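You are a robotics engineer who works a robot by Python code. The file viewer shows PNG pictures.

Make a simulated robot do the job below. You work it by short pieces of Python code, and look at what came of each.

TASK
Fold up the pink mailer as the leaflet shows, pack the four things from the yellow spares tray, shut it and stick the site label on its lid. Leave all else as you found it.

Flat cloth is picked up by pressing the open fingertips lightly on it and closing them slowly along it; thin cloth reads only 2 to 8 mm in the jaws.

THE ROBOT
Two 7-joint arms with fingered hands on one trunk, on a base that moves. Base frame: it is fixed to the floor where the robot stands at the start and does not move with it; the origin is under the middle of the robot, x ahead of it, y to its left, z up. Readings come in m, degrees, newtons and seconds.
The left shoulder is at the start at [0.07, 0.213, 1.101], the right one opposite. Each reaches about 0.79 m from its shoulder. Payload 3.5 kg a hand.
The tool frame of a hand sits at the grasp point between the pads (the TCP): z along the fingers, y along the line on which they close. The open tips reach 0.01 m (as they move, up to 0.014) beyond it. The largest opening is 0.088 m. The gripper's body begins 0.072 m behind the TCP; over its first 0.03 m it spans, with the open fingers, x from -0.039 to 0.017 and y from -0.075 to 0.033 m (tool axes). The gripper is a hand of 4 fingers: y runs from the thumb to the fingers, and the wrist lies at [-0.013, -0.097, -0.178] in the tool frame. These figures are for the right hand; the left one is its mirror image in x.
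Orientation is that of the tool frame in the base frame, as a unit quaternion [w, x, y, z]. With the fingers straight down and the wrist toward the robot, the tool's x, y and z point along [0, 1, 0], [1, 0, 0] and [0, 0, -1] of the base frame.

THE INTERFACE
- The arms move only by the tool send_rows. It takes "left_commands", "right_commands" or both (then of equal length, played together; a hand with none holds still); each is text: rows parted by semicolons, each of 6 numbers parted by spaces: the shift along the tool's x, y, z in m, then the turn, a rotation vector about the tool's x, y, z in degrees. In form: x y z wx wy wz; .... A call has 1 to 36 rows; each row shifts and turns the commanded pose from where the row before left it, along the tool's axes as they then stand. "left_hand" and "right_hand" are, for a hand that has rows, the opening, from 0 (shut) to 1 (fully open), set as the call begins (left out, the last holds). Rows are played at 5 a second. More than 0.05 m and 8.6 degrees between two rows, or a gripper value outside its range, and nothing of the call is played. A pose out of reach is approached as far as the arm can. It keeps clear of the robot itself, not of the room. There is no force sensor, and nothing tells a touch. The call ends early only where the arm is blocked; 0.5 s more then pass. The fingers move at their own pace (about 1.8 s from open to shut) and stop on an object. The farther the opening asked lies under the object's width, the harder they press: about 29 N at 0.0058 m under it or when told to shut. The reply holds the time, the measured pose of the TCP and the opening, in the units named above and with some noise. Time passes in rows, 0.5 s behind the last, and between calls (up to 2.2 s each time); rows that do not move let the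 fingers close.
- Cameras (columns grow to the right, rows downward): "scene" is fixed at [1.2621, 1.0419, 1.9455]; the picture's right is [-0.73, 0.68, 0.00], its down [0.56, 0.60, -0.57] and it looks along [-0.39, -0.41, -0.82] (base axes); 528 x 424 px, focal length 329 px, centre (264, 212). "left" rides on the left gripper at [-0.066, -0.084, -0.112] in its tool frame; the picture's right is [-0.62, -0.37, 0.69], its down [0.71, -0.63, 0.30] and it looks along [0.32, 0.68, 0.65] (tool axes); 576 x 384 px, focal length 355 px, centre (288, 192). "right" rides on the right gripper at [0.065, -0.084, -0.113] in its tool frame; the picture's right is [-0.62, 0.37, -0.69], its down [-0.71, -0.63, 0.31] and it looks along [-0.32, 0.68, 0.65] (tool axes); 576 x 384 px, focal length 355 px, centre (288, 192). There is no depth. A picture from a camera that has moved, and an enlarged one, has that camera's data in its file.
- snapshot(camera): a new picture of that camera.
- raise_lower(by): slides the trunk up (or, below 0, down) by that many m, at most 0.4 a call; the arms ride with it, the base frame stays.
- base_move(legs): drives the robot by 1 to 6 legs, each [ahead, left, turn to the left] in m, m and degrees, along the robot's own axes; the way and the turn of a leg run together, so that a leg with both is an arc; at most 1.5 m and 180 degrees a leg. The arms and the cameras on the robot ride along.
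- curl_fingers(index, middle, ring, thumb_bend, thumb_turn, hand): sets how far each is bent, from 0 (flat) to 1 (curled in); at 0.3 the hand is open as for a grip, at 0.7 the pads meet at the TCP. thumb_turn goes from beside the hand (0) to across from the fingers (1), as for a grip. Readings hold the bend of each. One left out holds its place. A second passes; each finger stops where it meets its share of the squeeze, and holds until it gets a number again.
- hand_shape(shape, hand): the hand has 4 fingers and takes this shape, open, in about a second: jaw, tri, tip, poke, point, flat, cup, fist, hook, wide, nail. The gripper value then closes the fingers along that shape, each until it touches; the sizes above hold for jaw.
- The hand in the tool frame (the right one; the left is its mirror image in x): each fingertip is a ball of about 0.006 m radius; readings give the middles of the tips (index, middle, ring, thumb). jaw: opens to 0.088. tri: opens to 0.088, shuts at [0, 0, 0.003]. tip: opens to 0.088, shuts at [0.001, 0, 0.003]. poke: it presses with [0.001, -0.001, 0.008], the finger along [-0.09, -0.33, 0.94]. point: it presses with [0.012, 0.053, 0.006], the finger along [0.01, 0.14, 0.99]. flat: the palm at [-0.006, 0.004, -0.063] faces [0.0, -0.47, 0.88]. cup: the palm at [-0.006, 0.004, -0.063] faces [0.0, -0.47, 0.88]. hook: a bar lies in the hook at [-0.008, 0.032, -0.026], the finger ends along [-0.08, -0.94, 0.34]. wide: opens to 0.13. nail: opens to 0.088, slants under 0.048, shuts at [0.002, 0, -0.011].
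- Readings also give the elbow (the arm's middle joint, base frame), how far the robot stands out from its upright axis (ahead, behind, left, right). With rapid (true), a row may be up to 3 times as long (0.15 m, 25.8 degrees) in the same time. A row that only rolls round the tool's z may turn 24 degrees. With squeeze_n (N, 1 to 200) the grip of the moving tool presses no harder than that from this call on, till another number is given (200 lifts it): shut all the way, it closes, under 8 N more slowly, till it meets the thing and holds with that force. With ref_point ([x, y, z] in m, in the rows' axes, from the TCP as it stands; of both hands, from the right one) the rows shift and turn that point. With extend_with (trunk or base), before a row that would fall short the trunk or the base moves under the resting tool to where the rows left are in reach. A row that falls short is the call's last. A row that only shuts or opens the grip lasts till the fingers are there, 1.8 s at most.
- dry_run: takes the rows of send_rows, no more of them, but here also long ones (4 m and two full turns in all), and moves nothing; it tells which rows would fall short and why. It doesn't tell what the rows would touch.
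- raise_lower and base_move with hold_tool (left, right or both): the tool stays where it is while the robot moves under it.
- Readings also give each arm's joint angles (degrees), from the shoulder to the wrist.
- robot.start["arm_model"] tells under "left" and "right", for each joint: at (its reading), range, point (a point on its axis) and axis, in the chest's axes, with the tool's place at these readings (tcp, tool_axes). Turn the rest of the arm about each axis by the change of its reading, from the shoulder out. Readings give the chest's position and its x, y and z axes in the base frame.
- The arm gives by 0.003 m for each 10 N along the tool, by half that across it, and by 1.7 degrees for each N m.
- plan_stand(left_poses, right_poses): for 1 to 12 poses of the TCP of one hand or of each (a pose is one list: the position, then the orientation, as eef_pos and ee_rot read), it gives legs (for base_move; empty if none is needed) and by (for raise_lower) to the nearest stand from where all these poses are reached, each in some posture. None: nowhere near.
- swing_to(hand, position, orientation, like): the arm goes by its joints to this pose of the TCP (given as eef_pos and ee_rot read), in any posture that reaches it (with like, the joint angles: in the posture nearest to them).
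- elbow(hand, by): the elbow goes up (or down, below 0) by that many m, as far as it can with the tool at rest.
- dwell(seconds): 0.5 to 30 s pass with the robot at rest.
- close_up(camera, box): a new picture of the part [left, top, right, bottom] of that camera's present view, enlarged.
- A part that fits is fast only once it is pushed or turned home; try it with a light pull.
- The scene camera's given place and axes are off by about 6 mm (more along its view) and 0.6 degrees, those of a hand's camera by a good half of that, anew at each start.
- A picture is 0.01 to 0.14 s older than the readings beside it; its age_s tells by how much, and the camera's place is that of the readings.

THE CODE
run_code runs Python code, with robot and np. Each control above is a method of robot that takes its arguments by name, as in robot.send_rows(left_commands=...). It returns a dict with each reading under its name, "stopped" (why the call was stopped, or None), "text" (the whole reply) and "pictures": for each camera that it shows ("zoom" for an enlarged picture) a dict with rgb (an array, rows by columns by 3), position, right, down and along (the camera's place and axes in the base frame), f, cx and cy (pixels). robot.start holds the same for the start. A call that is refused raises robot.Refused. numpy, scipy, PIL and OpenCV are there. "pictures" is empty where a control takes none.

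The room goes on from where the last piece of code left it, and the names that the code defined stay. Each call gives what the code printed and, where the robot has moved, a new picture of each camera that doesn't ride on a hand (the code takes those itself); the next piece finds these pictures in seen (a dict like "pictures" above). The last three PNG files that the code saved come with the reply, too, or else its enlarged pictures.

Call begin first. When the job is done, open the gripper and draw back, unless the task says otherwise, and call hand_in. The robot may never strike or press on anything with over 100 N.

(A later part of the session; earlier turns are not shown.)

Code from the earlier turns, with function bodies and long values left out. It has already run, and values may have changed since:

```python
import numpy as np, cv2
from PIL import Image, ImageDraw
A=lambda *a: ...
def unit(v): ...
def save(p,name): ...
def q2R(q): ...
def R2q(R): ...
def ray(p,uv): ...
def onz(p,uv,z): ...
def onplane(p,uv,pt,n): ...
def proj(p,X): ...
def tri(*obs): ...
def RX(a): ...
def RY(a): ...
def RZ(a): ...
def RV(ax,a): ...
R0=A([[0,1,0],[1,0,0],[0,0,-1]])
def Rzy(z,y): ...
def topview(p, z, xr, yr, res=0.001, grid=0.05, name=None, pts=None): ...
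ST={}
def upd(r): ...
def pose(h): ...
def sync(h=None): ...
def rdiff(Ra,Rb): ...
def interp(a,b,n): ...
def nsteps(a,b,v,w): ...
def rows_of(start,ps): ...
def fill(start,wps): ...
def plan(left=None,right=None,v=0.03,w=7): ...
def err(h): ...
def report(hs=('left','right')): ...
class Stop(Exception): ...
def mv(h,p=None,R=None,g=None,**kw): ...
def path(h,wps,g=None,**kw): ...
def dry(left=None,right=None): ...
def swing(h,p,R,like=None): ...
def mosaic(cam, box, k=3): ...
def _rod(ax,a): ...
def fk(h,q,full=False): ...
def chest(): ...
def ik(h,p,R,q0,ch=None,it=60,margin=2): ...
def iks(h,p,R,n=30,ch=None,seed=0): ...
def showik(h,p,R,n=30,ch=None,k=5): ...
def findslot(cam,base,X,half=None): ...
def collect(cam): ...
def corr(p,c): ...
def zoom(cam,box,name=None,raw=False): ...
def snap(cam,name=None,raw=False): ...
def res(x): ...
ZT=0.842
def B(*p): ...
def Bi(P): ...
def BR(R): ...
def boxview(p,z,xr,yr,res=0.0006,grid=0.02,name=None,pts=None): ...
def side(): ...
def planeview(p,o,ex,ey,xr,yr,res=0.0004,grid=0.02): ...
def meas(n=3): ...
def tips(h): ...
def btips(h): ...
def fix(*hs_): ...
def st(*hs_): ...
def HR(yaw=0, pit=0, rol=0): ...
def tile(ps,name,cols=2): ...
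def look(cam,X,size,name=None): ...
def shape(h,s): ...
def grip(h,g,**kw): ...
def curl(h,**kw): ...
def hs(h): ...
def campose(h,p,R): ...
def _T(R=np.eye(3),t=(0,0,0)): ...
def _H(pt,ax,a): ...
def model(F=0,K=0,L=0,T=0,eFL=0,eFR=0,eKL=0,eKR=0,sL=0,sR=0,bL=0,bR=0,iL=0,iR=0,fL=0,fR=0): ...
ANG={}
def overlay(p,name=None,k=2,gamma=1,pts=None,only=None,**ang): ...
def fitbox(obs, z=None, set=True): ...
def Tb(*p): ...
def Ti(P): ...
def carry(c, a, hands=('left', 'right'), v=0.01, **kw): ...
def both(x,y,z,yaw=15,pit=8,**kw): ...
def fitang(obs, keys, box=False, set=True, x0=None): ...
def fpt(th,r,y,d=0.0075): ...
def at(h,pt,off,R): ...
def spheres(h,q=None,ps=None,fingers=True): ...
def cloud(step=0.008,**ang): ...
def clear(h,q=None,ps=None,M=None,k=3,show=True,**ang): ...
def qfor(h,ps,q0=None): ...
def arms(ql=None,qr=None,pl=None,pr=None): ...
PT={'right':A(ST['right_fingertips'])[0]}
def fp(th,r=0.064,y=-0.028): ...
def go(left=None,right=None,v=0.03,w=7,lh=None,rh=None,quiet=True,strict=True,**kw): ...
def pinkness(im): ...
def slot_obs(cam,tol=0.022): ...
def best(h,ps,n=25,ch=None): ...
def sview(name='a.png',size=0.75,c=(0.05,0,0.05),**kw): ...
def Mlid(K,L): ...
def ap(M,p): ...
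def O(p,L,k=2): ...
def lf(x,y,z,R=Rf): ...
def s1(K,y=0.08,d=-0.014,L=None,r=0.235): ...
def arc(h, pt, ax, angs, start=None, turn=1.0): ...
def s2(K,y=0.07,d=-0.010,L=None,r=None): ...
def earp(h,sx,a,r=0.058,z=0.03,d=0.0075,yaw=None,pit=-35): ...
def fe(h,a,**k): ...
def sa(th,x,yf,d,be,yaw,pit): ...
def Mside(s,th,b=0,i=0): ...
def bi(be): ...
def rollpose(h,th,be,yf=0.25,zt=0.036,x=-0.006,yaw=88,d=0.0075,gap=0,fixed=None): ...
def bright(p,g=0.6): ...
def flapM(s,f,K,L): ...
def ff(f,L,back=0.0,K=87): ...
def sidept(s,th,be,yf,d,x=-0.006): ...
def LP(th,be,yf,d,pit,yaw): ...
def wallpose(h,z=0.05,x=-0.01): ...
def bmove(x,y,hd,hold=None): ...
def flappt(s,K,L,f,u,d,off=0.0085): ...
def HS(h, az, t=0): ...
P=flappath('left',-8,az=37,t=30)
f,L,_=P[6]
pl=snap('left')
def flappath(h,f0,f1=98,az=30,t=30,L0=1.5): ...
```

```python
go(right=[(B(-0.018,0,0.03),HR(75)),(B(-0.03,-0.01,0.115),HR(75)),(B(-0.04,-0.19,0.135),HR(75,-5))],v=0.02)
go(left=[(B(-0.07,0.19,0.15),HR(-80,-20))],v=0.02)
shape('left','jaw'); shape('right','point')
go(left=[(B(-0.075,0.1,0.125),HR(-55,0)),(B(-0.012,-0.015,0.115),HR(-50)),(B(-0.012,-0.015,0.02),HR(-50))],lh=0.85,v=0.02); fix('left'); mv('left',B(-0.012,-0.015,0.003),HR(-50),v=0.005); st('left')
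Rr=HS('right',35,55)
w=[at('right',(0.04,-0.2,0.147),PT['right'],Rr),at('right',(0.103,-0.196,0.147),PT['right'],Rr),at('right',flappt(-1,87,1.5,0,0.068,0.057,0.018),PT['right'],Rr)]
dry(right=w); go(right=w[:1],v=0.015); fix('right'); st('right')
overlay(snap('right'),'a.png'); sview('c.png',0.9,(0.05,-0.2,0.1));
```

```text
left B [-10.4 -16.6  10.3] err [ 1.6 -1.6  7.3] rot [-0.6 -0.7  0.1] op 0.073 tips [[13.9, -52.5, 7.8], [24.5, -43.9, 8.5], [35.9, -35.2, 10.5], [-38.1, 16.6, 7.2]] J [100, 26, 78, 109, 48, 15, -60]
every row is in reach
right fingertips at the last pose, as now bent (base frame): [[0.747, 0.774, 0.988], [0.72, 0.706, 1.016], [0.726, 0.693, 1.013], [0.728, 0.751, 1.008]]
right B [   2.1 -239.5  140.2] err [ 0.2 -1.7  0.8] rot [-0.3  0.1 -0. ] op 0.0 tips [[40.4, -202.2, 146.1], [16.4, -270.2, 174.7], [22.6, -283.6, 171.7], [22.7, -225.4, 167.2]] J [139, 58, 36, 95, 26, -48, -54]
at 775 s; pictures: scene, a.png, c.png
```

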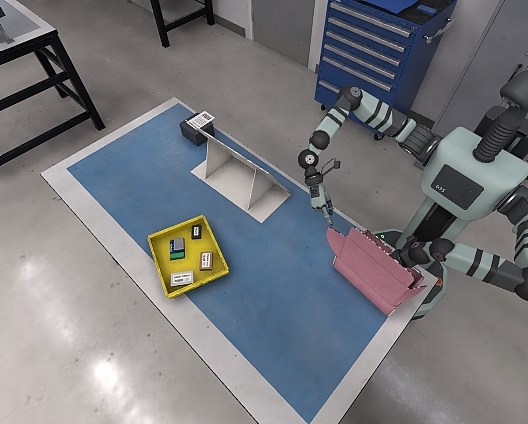

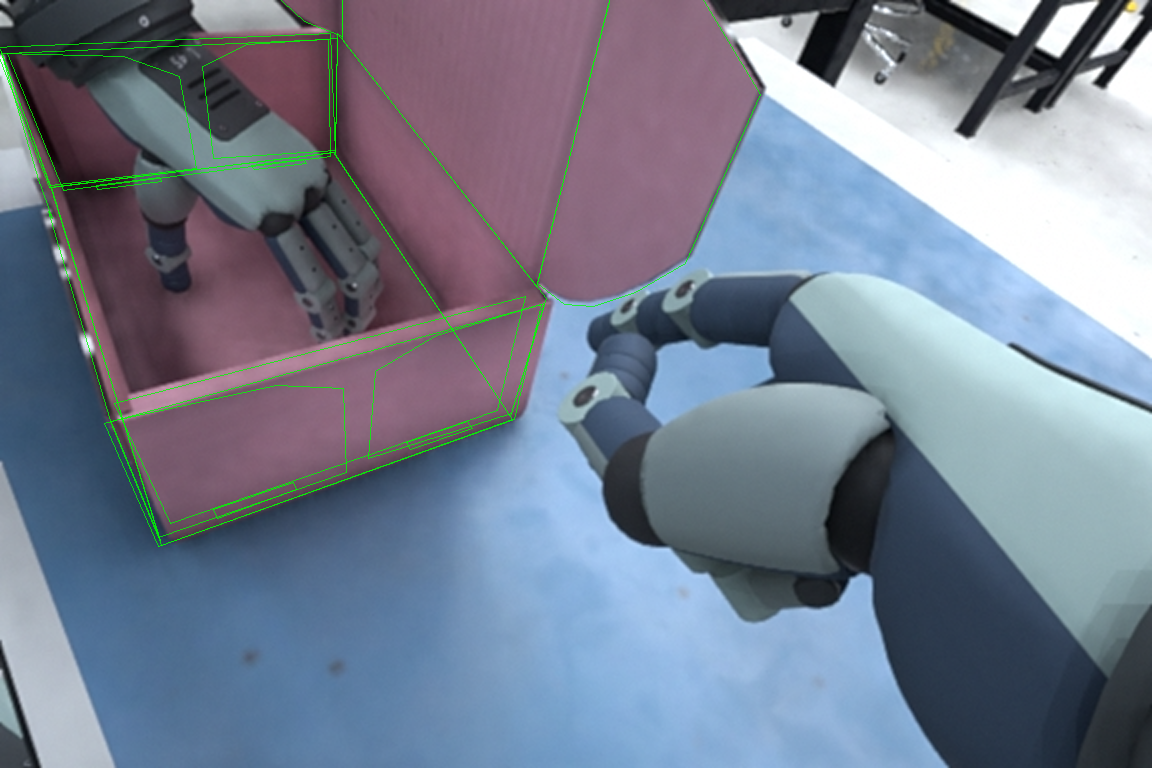

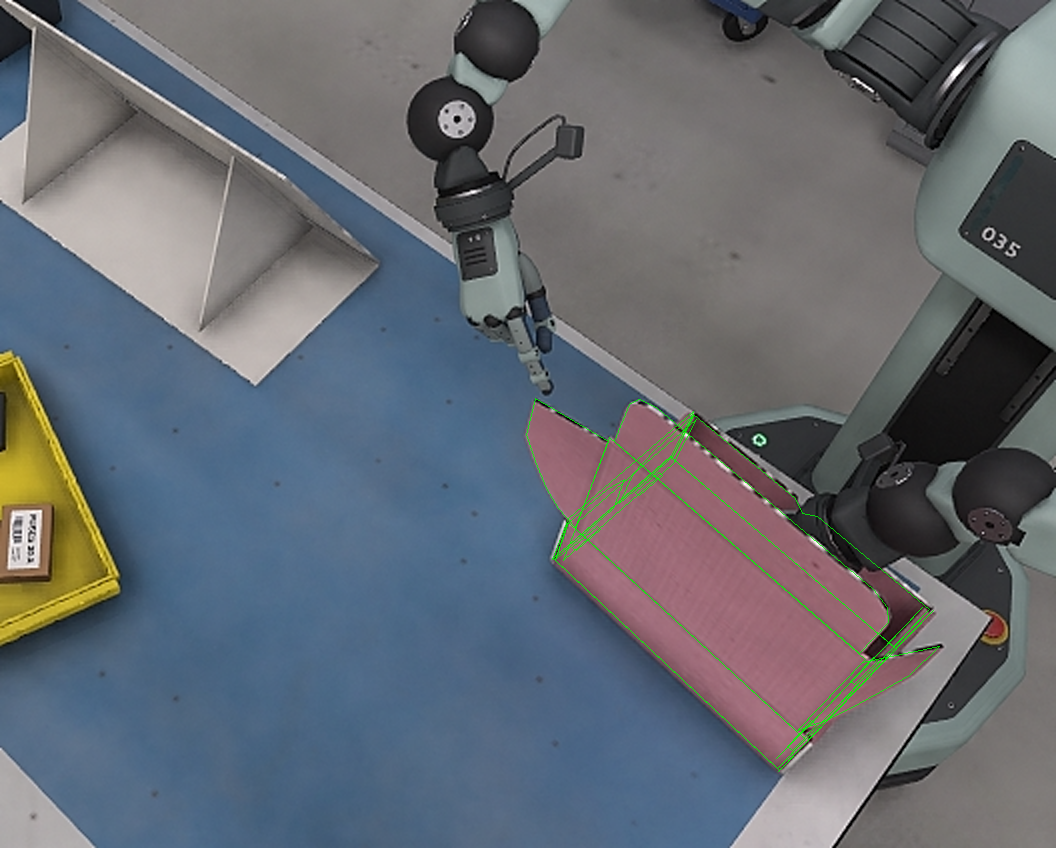

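```python
go(right=w[1:],v=0.01); st('right'); clear('right'); sview('a.png',0.9,(0.05,-0.2,0.1))
P=[]
for f in list(range(0,98,10))+[98]:
    L=1.5+20*min(1,f/30)*max(0,np.cos(np.radians(f)))
    P.append(at('right',flappt(-1,87,L,f,0.068,0.057),PT['right'],HS('right',35,55-min(f,60)*0.3)))
go(right=P,v=0.005,w=3); st()
overlay(snap('right'),'a.png',fR=98,L=3)
go(right=[at('right',flappt(-1,87,3,f,0.068,0.057,o),PT['right'],HS('right',35,37)) for f,o in((85,0.0085),(70,0.01),(58,0.015),(55,0.04))],v=0.008)
pr=snap('right'); overlay(pr,'b.png',fR=66,L=4); psn=sview('c.png',0.6,(0.05,0.0,0.1),fR=66,L=4);
```

```text
right B [  65.8 -208.   139.9] err [ 0.5 -1.1  0.7] rot [-0.3  0.  -0. ] op 0.0 tips [[104.2, -170.6, 145.8], [80.1, -238.6, 174.4], [86.3, -252.0, 171.5], [86.4, -193.8, 166.9]] J [127, 47, 42, 80, 18, -51, -48]
right [('palm', 'fR', 35), ('thenar', 'fR', 63), ('J6', 'LEAFLET', 66)]
left B [ -9.1 -17.6   9.1] err [ 2.9 -2.6  6.1] rot [-0.3 -0.6  0.2] op 0.0748 tips [[13.9, -53.2, 5.8], [24.5, -43.3, 6.9], [37.3, -36.0, 9.1], [-36.1, 14.6, 5.6]] J [100, 26, 79, 108, 49, 14, -60]
right B [ -12.1 -151.2  137.9] err [ 0.3 -2.6 -0.9] rot [ 0.1  0.1 -0. ] op 0.0 tips [[27.4, -114.4, 146.9], [7.3, -189.4, 160.1], [12.6, -201.4, 152.8], [13.3, -144.0, 163.6]] J [122, 59, 51, 100, 14, -46, -35]
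at 786 s; pictures: scene, a.png, b.png, c.png
```

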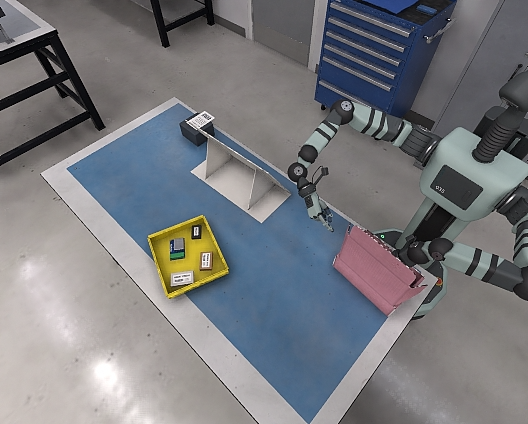

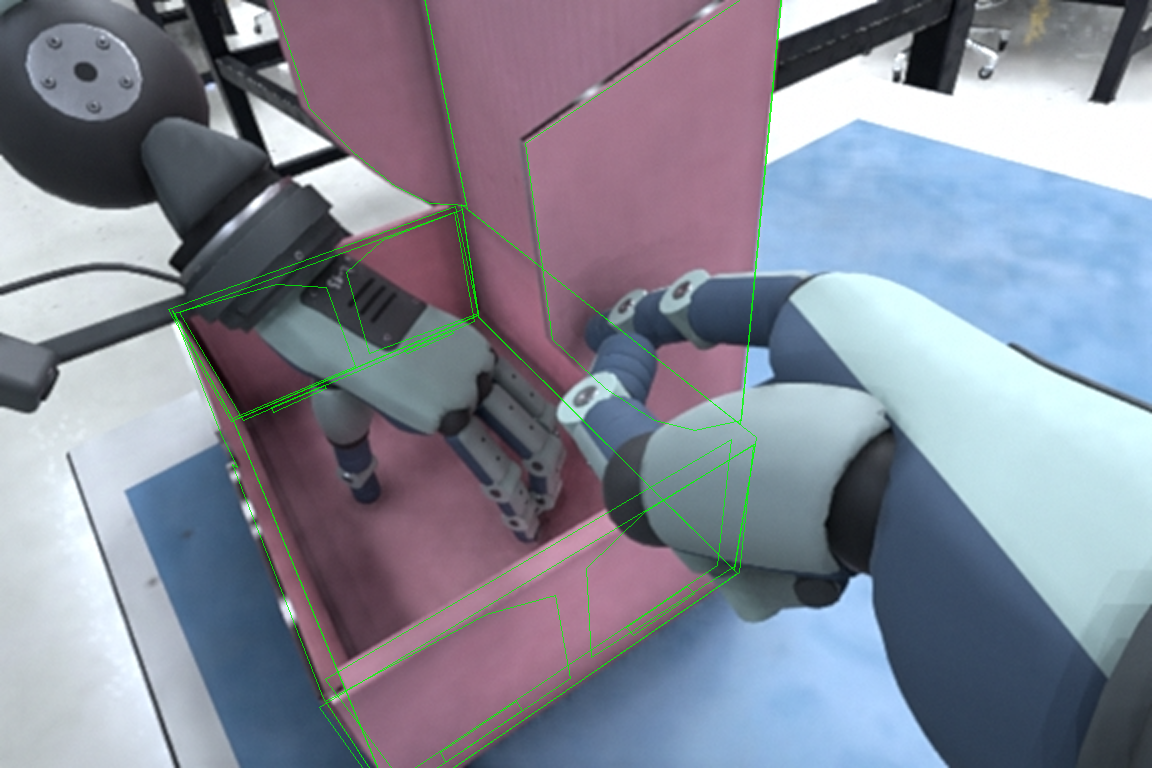

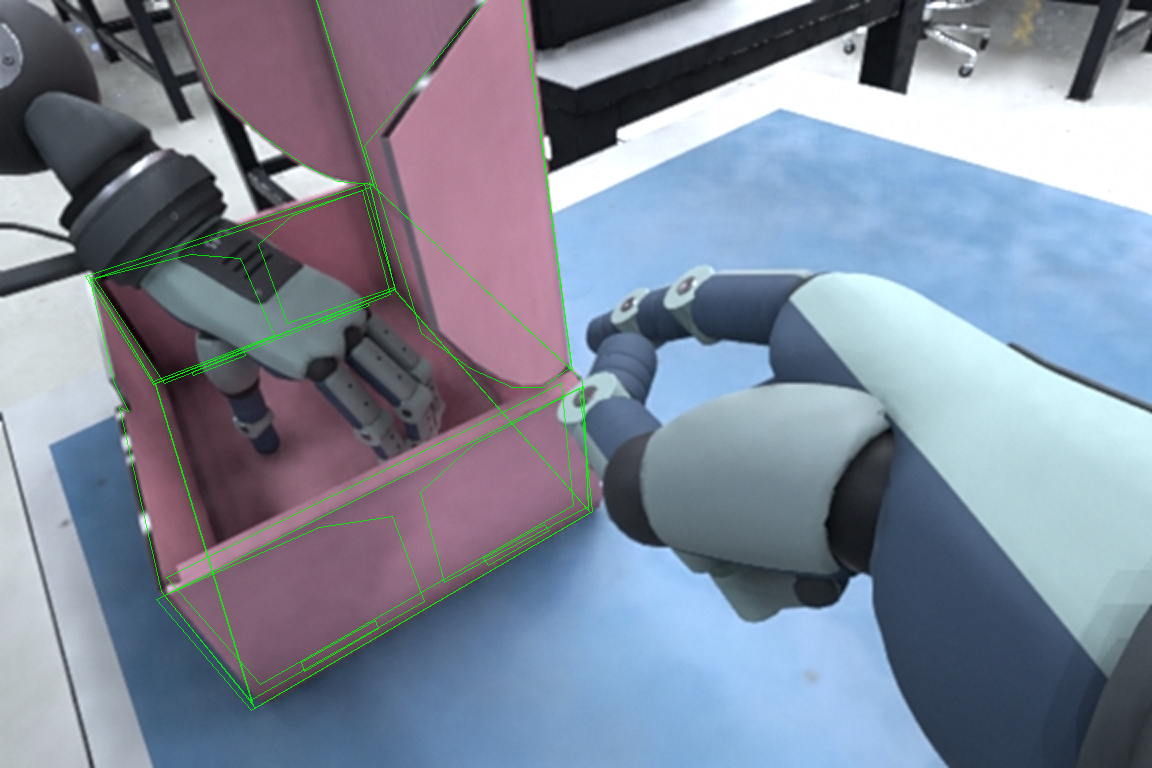

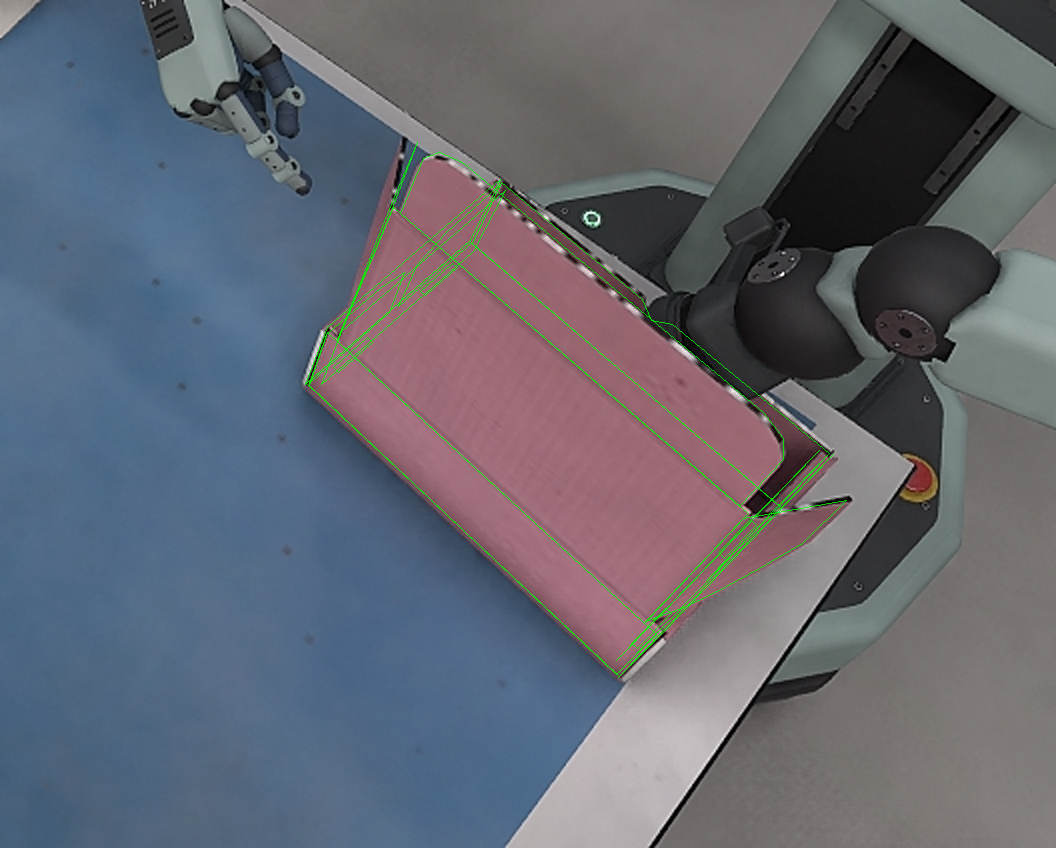

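```python
ANG.update(fR=61,L=4)
go(left=[(B(-0.012,-0.015,0.03),HR(-50)),(B(-0.03,0.0,0.125),HR(-45)),(B(-0.10,0.10,0.16),HR(-30)),(B(-0.10,0.22,0.22),HR(-10,-10))],right=[(B(-0.06,-0.22,0.16),HS('right',20,45)),(B(-0.1,-0.22,0.18),HR(45,-15)),(B(-0.1,-0.22,0.2),HR(25,-10)),(B(-0.1,-0.22,0.22),HR(10,-10))],v=0.025)
shape('right','jaw')
r=upd(robot.raise_lower(by=0.16)); meas(2); sync(); st(); print(ST['stands out'],ST['trunk travel left (down, up)'])
p=snap('scene'); print([np.round(onz(p,uv,0),2) for uv in[(100,128),(0,160),(0,423),(0,300),(527,423),(165,46)]])
for yaw,name in((25,'a.png'),(75,'b.png')):
    go(left=[(B(-0.12,0.30,0.38),HR(yaw,-5))],v=0.04,w=8); snap('left',name)
st('left')
```

```text
left B [-99.4 219.7 378.9] err [0. 0. 0.] rot [0. 0. 0.] op 0.0774 tips [[-58.9, 207.2, 382.5], [-54.5, 221.6, 382.8], [-52.5, 235.5, 385.9], [-143.3, 227.4, 368.6]] J [153, 66, 80, 144, 80, -9, -18]
right B [-100.4 -220.5  380.4] err [0. 0. 0.] rot [0. 0. 0.] op 0.08 tips [[-53.9, -206.6, 386.9], [-49.5, -220.9, 386.9], [-48.4, -234.9, 389.4], [-149.0, -229.6, 370.2]] J [157, 66, 74, 143, 78, -9, -19]
[0.447, 0.265, 0.533, 0.534] [-0.804, 0.036]
[array([ 0.81, -1.58,  0.  ]), array([ 1.59, -1.78,  0.  ]), array([2.19, 0.1 , 0.  ]), array([ 1.98, -0.56,  0.  ]), array([0.26, 1.87, 0.  ]), array([-0.34, -2.33,  0.  ])]
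NOTE ['left hand out of reach, approached as far as the arm can: row 3 (row 3: joint 1, 4, 5 at its end (1 is at the shoulder); short by 0.007 m and 3.0 degrees)']
STOPPED None chunk 0 of 5
left B [-108.6  261.9  380.1] err [ 11.4 -38.1   0.1] rot [  0.3  -2.2 -16.7] op 0.0774 tips [[-66.1, 262.7, 381.7], [-66.4, 277.7, 381.9], [-68.7, 291.5, 384.9], [-153.2, 255.5, 372.0]] J [169, 60, 62, 144, 84, -11, -4]
Traceback (most recent call last):
  File "code130", line 7, in <module>
    go(left=[(B(-0.12,0.30,0.38),HR(yaw,-5))],v=0.04,w=8); snap('left',name)
    ~~^^^^^^^^^^^^^^^^^^^^^^^^^^^^^^^^^^^^^^^^^^^^^^^^^^^
Stop: None
at 799 s; pictures: scene
```

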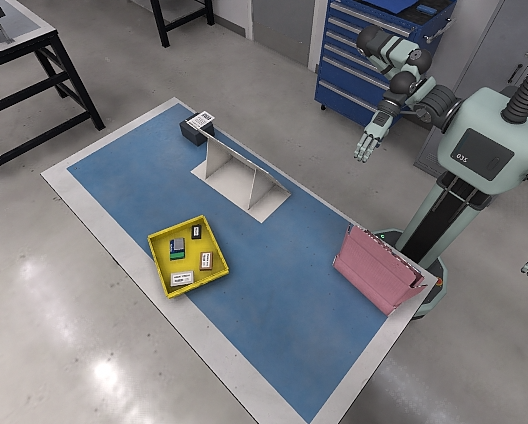

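```python
def RW(yaw=0,pit=0,rol=0): return RZ(ST['robot x, y, heading'][2]+yaw)@RY(pit)@RX(rol)@R0
def RB(x,y,z):
    X,Y,H=ST['robot x, y, heading']; return A(X,Y,0)+RZ(H)@A(x,y,z)
go(left=[(RB(0.52,0.27,1.22),RW(0,-20))],right=[(RB(0.52,-0.22,1.22),RW(10,-20))],v=0.03); st()
for h in('left','right'): upd(robot.elbow(hand=h,by=-0.3))
meas(1); sync(); st()
snap('left','a.png')
go(left=[(RB(0.48,0.40,1.22),RW(40,-20))],v=0.04); snap('left','b.png'); st('left')
go(left=[(RB(0.30,0.55,1.22),RW(75,-10))],v=0.04); snap('left','c.png'); st('left')
```

```text
left B [ 33.5 266.3 377. ] err [ 0.9 -1.6 -1. ] rot [-0.2 -0.2  0.3] op 0.0774 tips [[74.3, 261.0, 388.1], [76.0, 275.9, 388.7], [75.0, 289.9, 391.6], [-8.5, 266.2, 359.0]] J [151, 60, 55, 124, 62, 16, -30]
right B [  33.3 -222.7  376.3] err [ 1.5 -0.6 -1.7] rot [ 0.2  0.2 -0.1] op 0.08 tips [[78.2, -209.5, 391.0], [82.4, -223.9, 391.2], [83.0, -238.0, 393.4], [-12.8, -231.0, 357.7]] J [142, 60, 66, 123, 60, 13, -37]
left B [ 33.5 266.3 376.8] err [0. 0. 0.] rot [0. 0. 0.] op 0.0773 tips [[74.3, 261.0, 387.8], [76.0, 275.9, 388.4], [75.0, 289.9, 391.3], [-8.5, 266.2, 358.8]] J [116, 64, 102, 122, 83, 21, -34]
right B [  32.8 -222.2  376.9] err [0. 0. 0.] rot [0. 0. 0.] op 0.08 tips [[77.7, -209.0, 391.6], [81.9, -223.4, 391.8], [82.5, -237.5, 394.0], [-13.3, -230.5, 358.3]] J [103, 59, 118, 121, 84, 19, -42]
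left B [-10.5 398.8 378.7] err [-3.4  0.8  0.7] rot [ 0.4 -0.  -0.1] op 0.0773 tips [[24.3, 420.7, 389.7], [16.1, 433.2, 390.5], [6.4, 443.4, 393.5], [-43.0, 372.1, 360.6]] J [163, 52, 38, 123, 85, 19, 4]
NOTE ['left hand out of reach, approached as far as the arm can: row 1 (row 1: joint 1, 5 at its end (1 is at the shoulder); short by 0.012 m and 1.0 degrees)']
STOPPED None chunk 0 of 6
left B [-30.4 417.5 377.1] err [ 156.5 -130.8   -0.9] rot [  7.1  -5.  -31.2] op 0.0773 tips [[3.0, 441.9, 387.0], [-6.0, 454.0, 387.5], [-16.3, 463.5, 390.4], [-61.2, 388.2, 360.3]] J [170, 52, 30, 125, 84, 16, 6]
Traceback (most recent call last):
  File "code131", line 9, in <module>
    go(left=[(RB(0.30,0.55,1.22),RW(75,-10))],v=0.04); snap('left','c.png'); st('left')
    ~~^^^^^^^^^^^^^^^^^^^^^^^^^^^^^^^^^^^^^^^^^^^^^^^
Stop: None
at 812 s; pictures: scene, a.png, b.png
```

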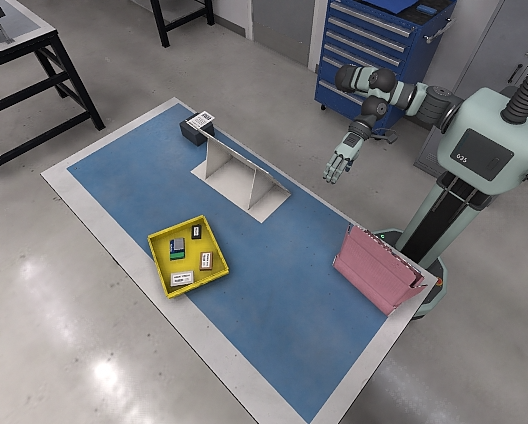

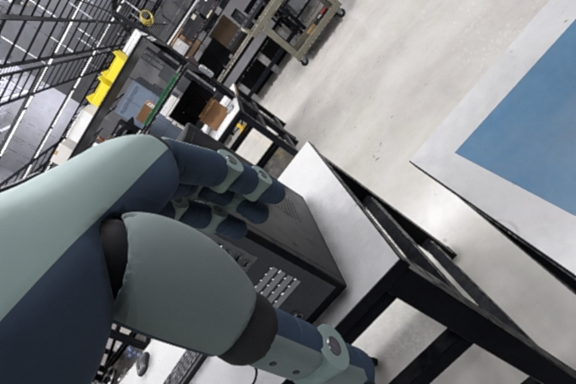

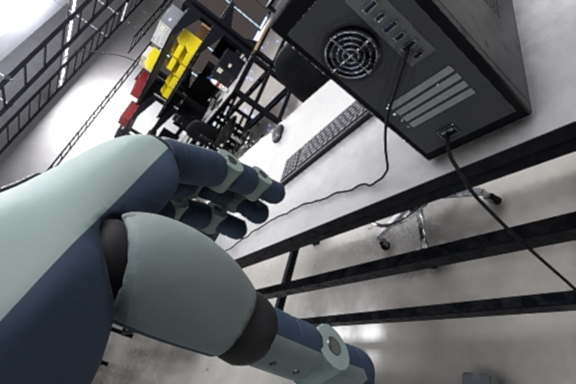

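```python
pb=snap('left')
go(left=[(RB(0.52,0.27,1.22),RW(0,-20))],v=0.03); pa=snap('left')
Image.fromarray(np.hstack([cv2.resize(np.asarray(p['rgb']).astype(np.uint8),None,fx=1.5,fy=1.5) for p in(pa,pb)])).save('a.png'); st('left'); print(pa['position'],pb['position'])
```

```text
left B [ 36.3 267.5 379.2] err [ 3.7 -0.4  1.2] rot [0.4 0.2 0.4] op 0.0773 tips [[77.1, 262.3, 389.9], [78.8, 277.2, 390.6], [77.8, 291.1, 393.7], [-5.9, 267.5, 361.5]] J [153, 59, 53, 123, 61, 15, -30]
[0.5793 1.1496 1.2951] [0.5928 1.2424 1.296 ]
at 817 s; pictures: scene, a.png
```

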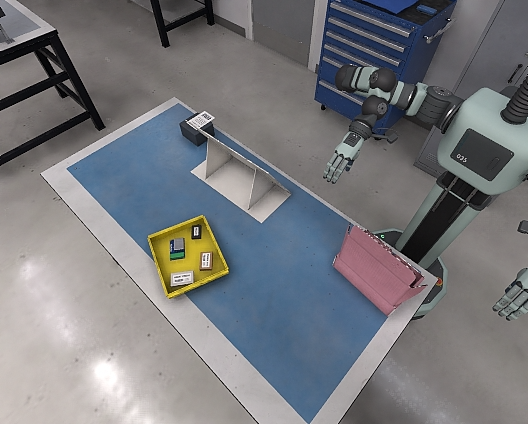

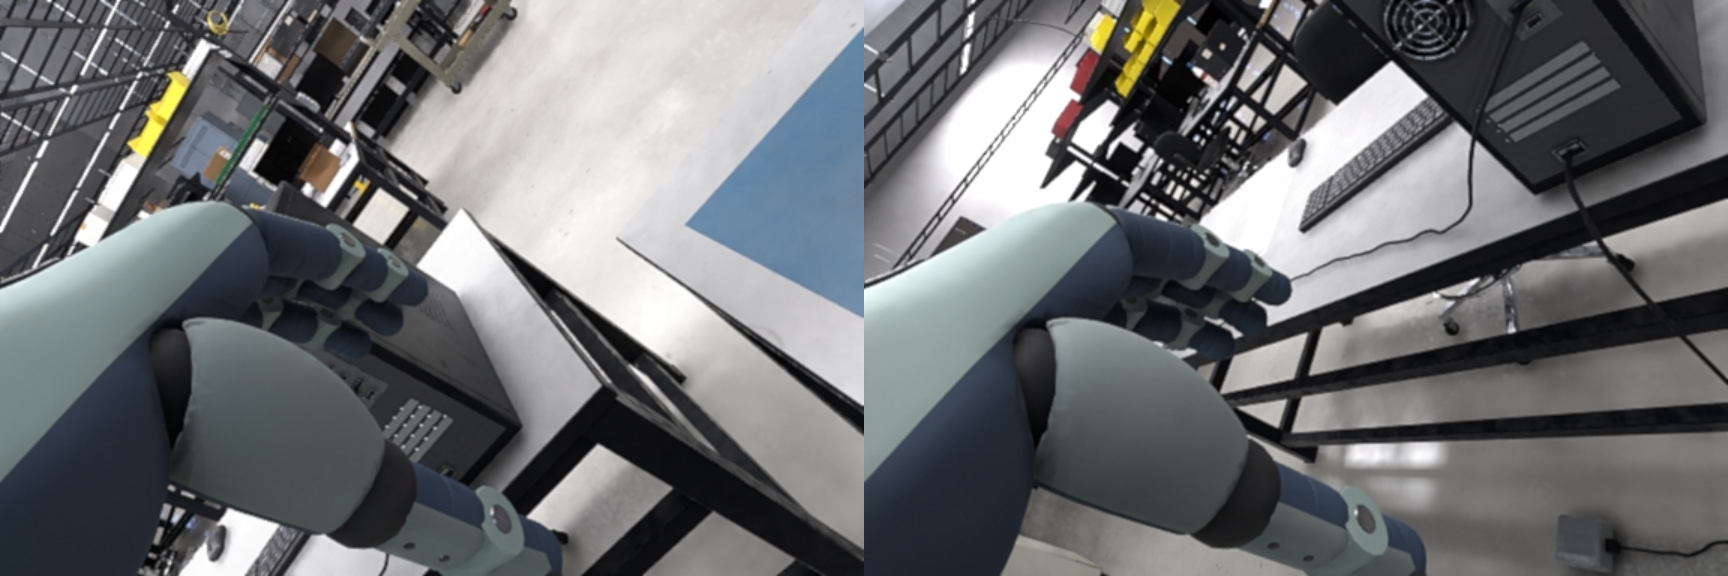

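```python
X,e=tri((pa,A(522,428)/1.5),(pb,A(1706-864,122)/1.5)); print('PC corner',X,e)
for z in (X[2],0.74):
    print(z,[np.round(onz(pa,A(uv)/1.5,z),2) for uv in[(612,388),(463,208)]],[np.round(onz(pb,A(uv)/1.5,z),2) for uv in[(1728-864,155),(1200-864,355)]])
print('foot',onz(pa,A(684,380)/1.5,0),'socket',onz(pb,A(1585-864,545)/1.5,0),'our corner',onz(pa,A(617,238)/1.5,ZT))
im=topview(snap('scene'),0,(-1.2,2.6),(-2.6,2.0),res=0.004,grid=0.5,name='a.png',pts=[Tb(A(x,y,0)) for x in(0,0.75) for y in(0,-1.5)])
```

```text
PC corner [1.0796 1.412  0.855 ] [0.0024, 0.0024]
0.854980331524593 [array([1.02, 1.28, 0.85]), array([1.75, 1.34, 0.85])] [array([1.03, 1.4 , 0.85]), array([0.94, 2.5 , 0.85])]
0.74 [array([1.14, 1.32, 0.74]), array([2.05, 1.39, 0.74])] [array([1.14, 1.44, 0.74]), array([1.03, 2.82, 0.74])]
foot [1.7101 1.3517 0.    ] socket [0.8245 1.9807 0.    ] our corner [1.2311 1.1598 0.842 ]
at 819 s; pictures: a.png
```

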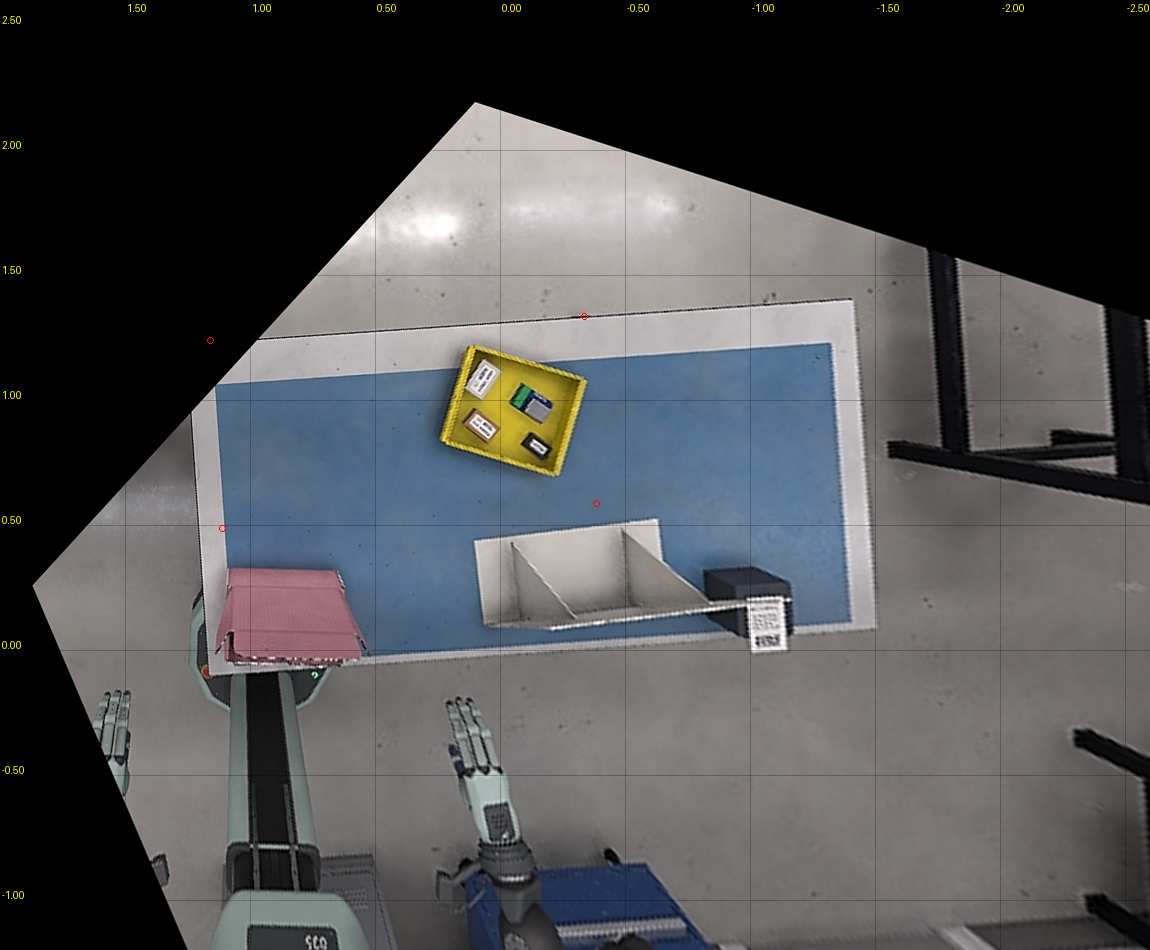

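```python
open('lib.py','a').write('''
def bmove(x,y,hd,hold=None):
    X,Y,H=ST['robot x, y, heading']; d=RZ(-H)@A(x-X,y-Y,0); t=(hd-H+180)%360-180
    if abs(t)>1e-3:
        a=np.radians(t); Vm=A([[np.sin(a)/a,-(1-np.cos(a))/a],[(1-np.cos(a))/a,np.sin(a)/a]]); d=np.linalg.solve(Vm,d[:2])
    kw={} if hold is None else dict(hold_tool=hold)
    r=upd(robot.base_move(legs=[[float(d[0]),float(d[1]),float(t)]],**kw)); print('base',ST['robot x, y, heading'],r['stopped']); meas(2); sync(); return r
''')
def tmove(x,y,hd,hold=None):
    t=Tb(A(x,y,0)); r=bmove(t[0],t[1],hd+3.7,hold)
    if r['stopped']: raise Stop(r['stopped'])
go(left=[(RB(0.54,0.2,1.25),RW(-15,-25))],right=[(RB(0.54,-0.2,1.25),RW(15,-25))],v=0.03); st(); print(ST['left_elbow'],ST['right_elbow'],ST['stands out'])
tmove(-0.40,-0.30,0); tmove(-0.40,-1.12,0)
pl=snap('left','a.png'); pr=snap('right','b.png')
look('scene',A(0.67,-0.08,0.93),0.35,'c.png');
```

```text
left B [ 52.7 198.1 409.5] err [0.2 0.2 1.5] rot [ 0.1 -0.3  0.5] op 0.0773 tips [[89.7, 182.9, 424.0], [95.1, 196.8, 424.9], [97.4, 210.7, 427.8], [13.8, 208.5, 387.9]] J [149, 56, 56, 120, 48, 12, -40]
right B [  51.3 -205.6  409. ] err [-0.5 -3.5  1. ] rot [-0.4 -0.2  0.1] op 0.08 tips [[93.3, -188.5, 427.8], [98.7, -202.5, 428.4], [100.5, -216.5, 430.5], [8.0, -217.7, 386.2]] J [110, 60, 109, 118, 72, 18, -48]
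[0.3607, 1.3989, 1.393] [0.3787, 0.4986, 1.3104] [0.594, 0.265, 0.517, 0.524]
base [0.1118, 0.7884, 3.5] None
base [0.1609, -0.0442, 3.7] None
at 834 s; pictures: scene, a.png, b.png, c.png
```

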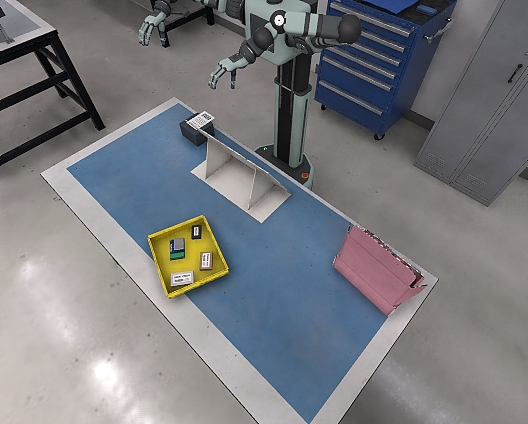

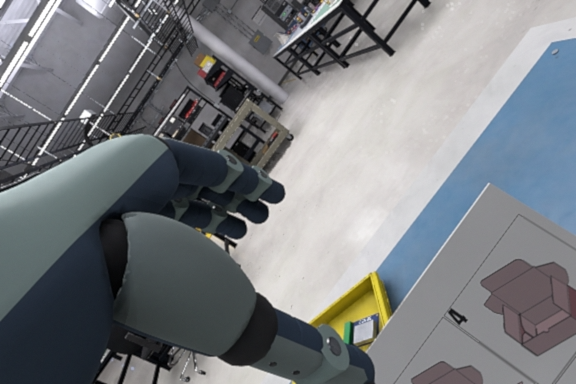

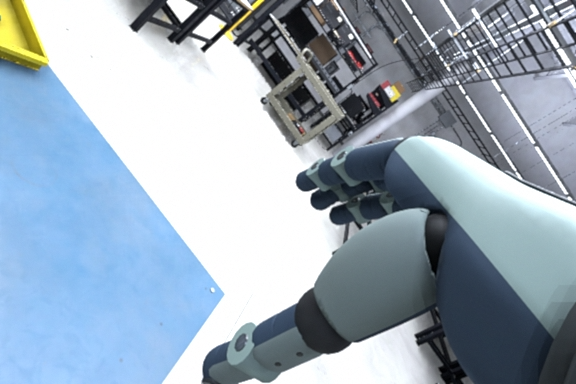

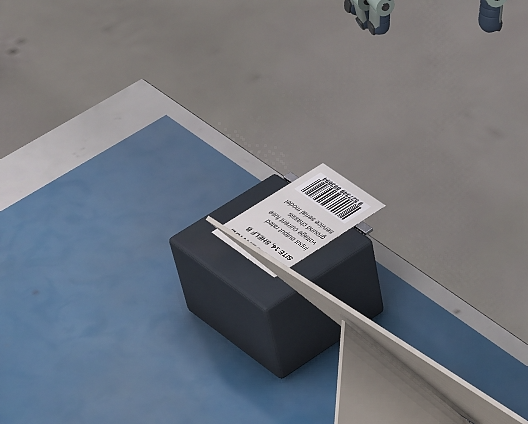

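```python
tmove(-0.40,-1.5,0); tmove(0,-1.90,90); p1=snap('scene'); tmove(0.75,-1.90,90)
tile([p1,snap('scene'),snap('left'),snap('right')],'a.png')
```

```text
base [0.1804, -0.4139, 3.2] None
base [0.6148, -0.7786, 94.7] None
base [1.36, -0.7421, 93.6] None
at 854 s; pictures: scene, a.png
```

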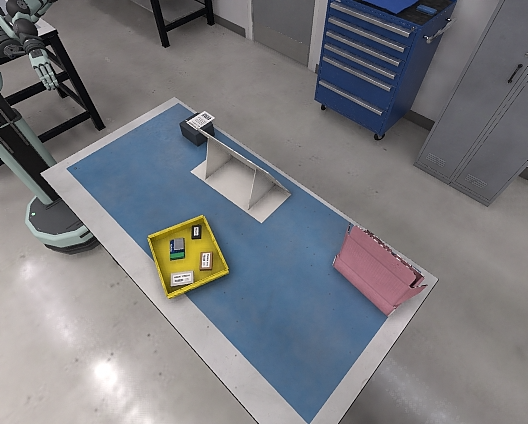

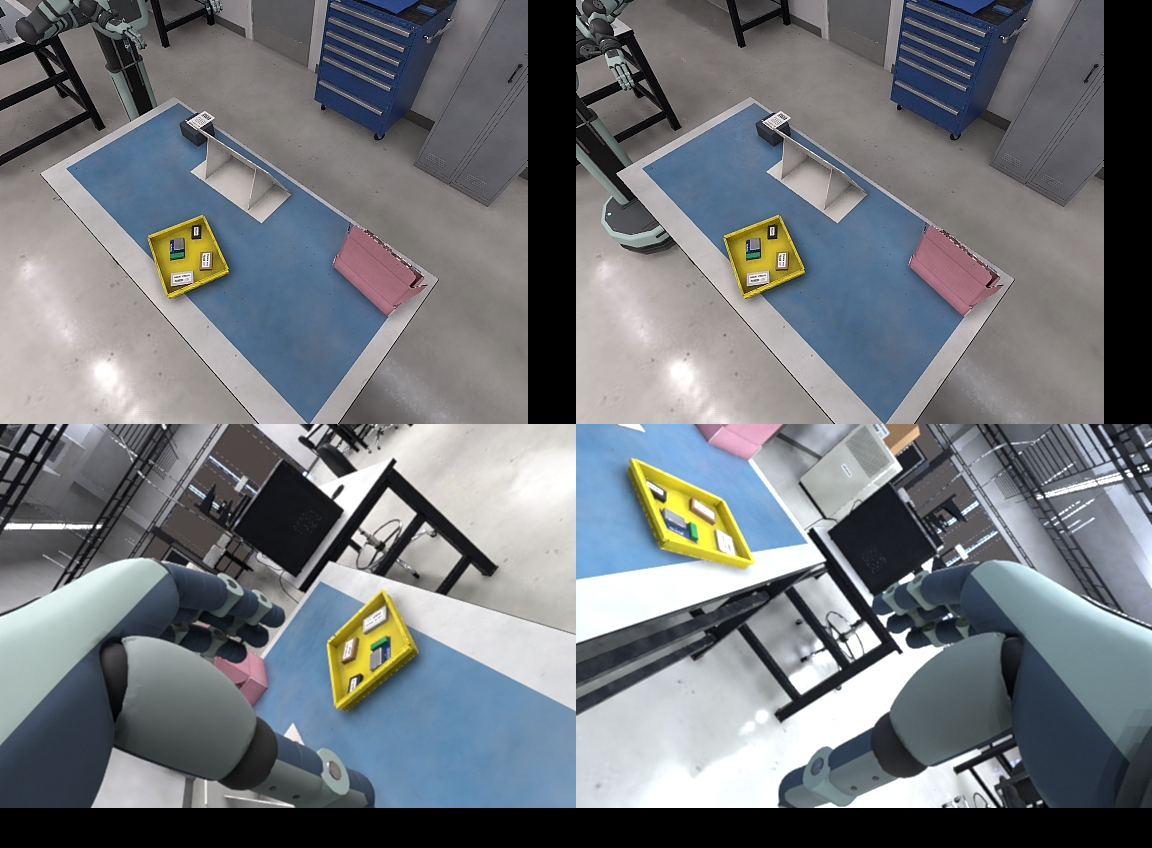

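```python
TRAY=A(1.08,0.42,0.85)
ts=look('scene',TRAY,0.45,'a.png')
tmove(1.15,-1.5,180); tmove(1.15,-0.73,180)
tl=look('left',TRAY,0.45); tr=look('right',TRAY,0.45)
tile([snap('left'),snap('right'),tl,tr],'b.png')
```

```text
base [1.728, -0.3152, -176.8] None
base [1.6928, 0.4711, -177.1] None
at 872 s; pictures: scene, a.png, b.png
```

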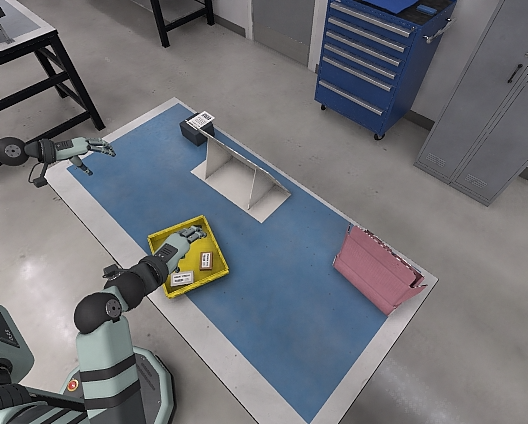

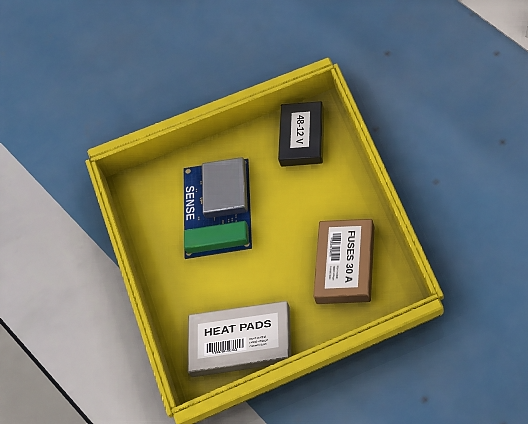

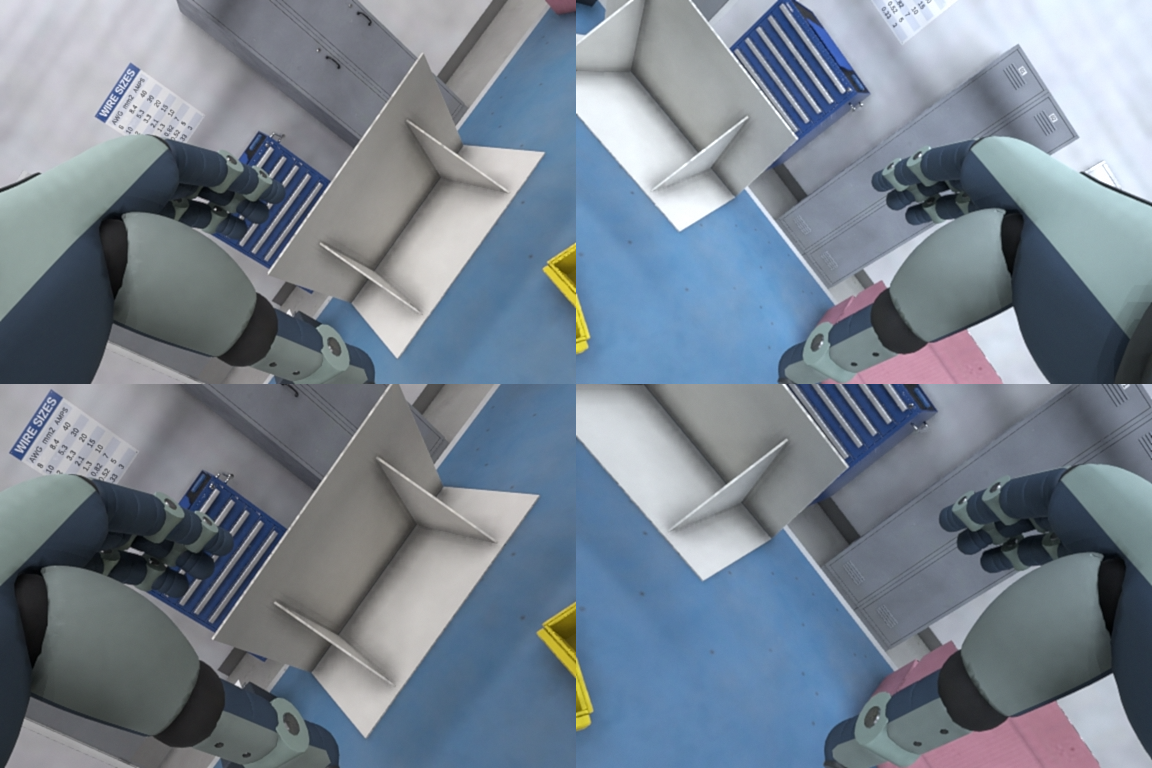

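```python
def viewpose(h,X,R,d,uv=None):
    uv=uv or ((170,150) if h=='right' else (406,150))
    cp=campose(h,(0,0,0),R); o,dr=ray(cp,uv); return (A(X)-dr*d-o,R)
for h,yaw in(('left',-35),('right',35)):
    ps=viewpose(h,TRAY,RW(yaw,0),0.40); print(h,ps[0],RZ(-ST['robot x, y, heading'][2])@(ps[0]-RB(0,0,0)))
go(left=[(RB(0.50,0.16,1.2),RW(-30,-5))],right=[(RB(0.50,-0.16,1.2),RW(30,-5))],v=0.03)
upd(robot.raise_lower(by=-0.10)); meas(2); sync(); st()
pl=viewpose('left',TRAY,RW(-35,5),0.38); pr=viewpose('right',TRAY,RW(35,5),0.38)
arms(qfor('left',pl),qfor('right',pr),pl,pr); dry(left=[pl],right=[pr]);
```

```text
left [1.1832 0.2912 1.0579] [0.5179 0.154  1.0579]
right [1.1705 0.5578 1.0568] [ 0.5172 -0.1129  1.0568]
left B [ 576.5 -640.2  258.6] err [0. 0. 0.] rot [0. 0. 0.] op 0.077 tips [[540.7, -617.3, 258.8], [532.6, -629.9, 258.9], [526.8, -642.7, 262.0], [616.1, -658.7, 251.6]] J [145, 47, 56, 115, 48, -10, -47]
right B [ 549.7 -323.6  257.1] err [0. 0. 0.] rot [0. 0. 0.] op 0.08 tips [[512.9, -355.8, 259.3], [503.0, -344.5, 259.1], [495.9, -332.4, 261.6], [590.7, -294.7, 251.2]] J [120, 52, 92, 112, 71, -4, -54]
arms 169 ('cam', 'cam')
every row is in reach
left fingertips at the last pose, as now bent (base frame): [[1.124, 0.331, 1.046], [1.117, 0.319, 1.046], [1.108, 0.308, 1.05], [1.195, 0.281, 1.055]]
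right fingertips at the last pose, as now bent (base frame): [[1.111, 0.507, 1.047], [1.102, 0.517, 1.046], [1.093, 0.528, 1.049], [1.186, 0.572, 1.057]]
at 879 s; pictures: scene
```

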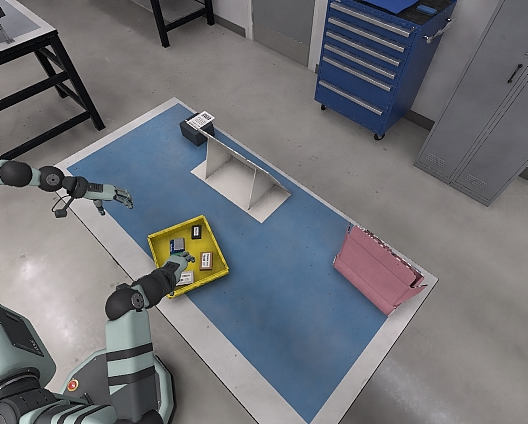

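```python
go(left=[pl],right=[pr],v=0.025); meas(2)
def big(cam,X,size,k=3):
    base=snap(cam); H,W=base['rgb'].shape[:2]; uv=proj(base,X); d=np.dot(A(X)-base['position'],base['along']); r=size/2*base['f']/d
    bx=[int(max(0,uv[0]-r)),int(max(0,uv[1]-r)),int(min(W,uv[0]+r)),int(min(H,uv[1]+r))]
    q=mosaic(cam,bx,k); q=dict(q); q['rgb']=q['rgb'][bx[1]*k:bx[3]*k,bx[0]*k:bx[2]*k]; q['cx']-=bx[0]*k; q['cy']-=bx[1]*k; return q
TL=big('left',TRAY,0.36); TR=big('right',TRAY,0.36); save(TL,'a.png'); save(TR,'b.png'); print(TL['rgb'].shape,TR['rgb'].shape)
```

```text
(993, 1050, 3) (990, 1038, 3)
at 890 s; pictures: scene, a.png, b.png
```

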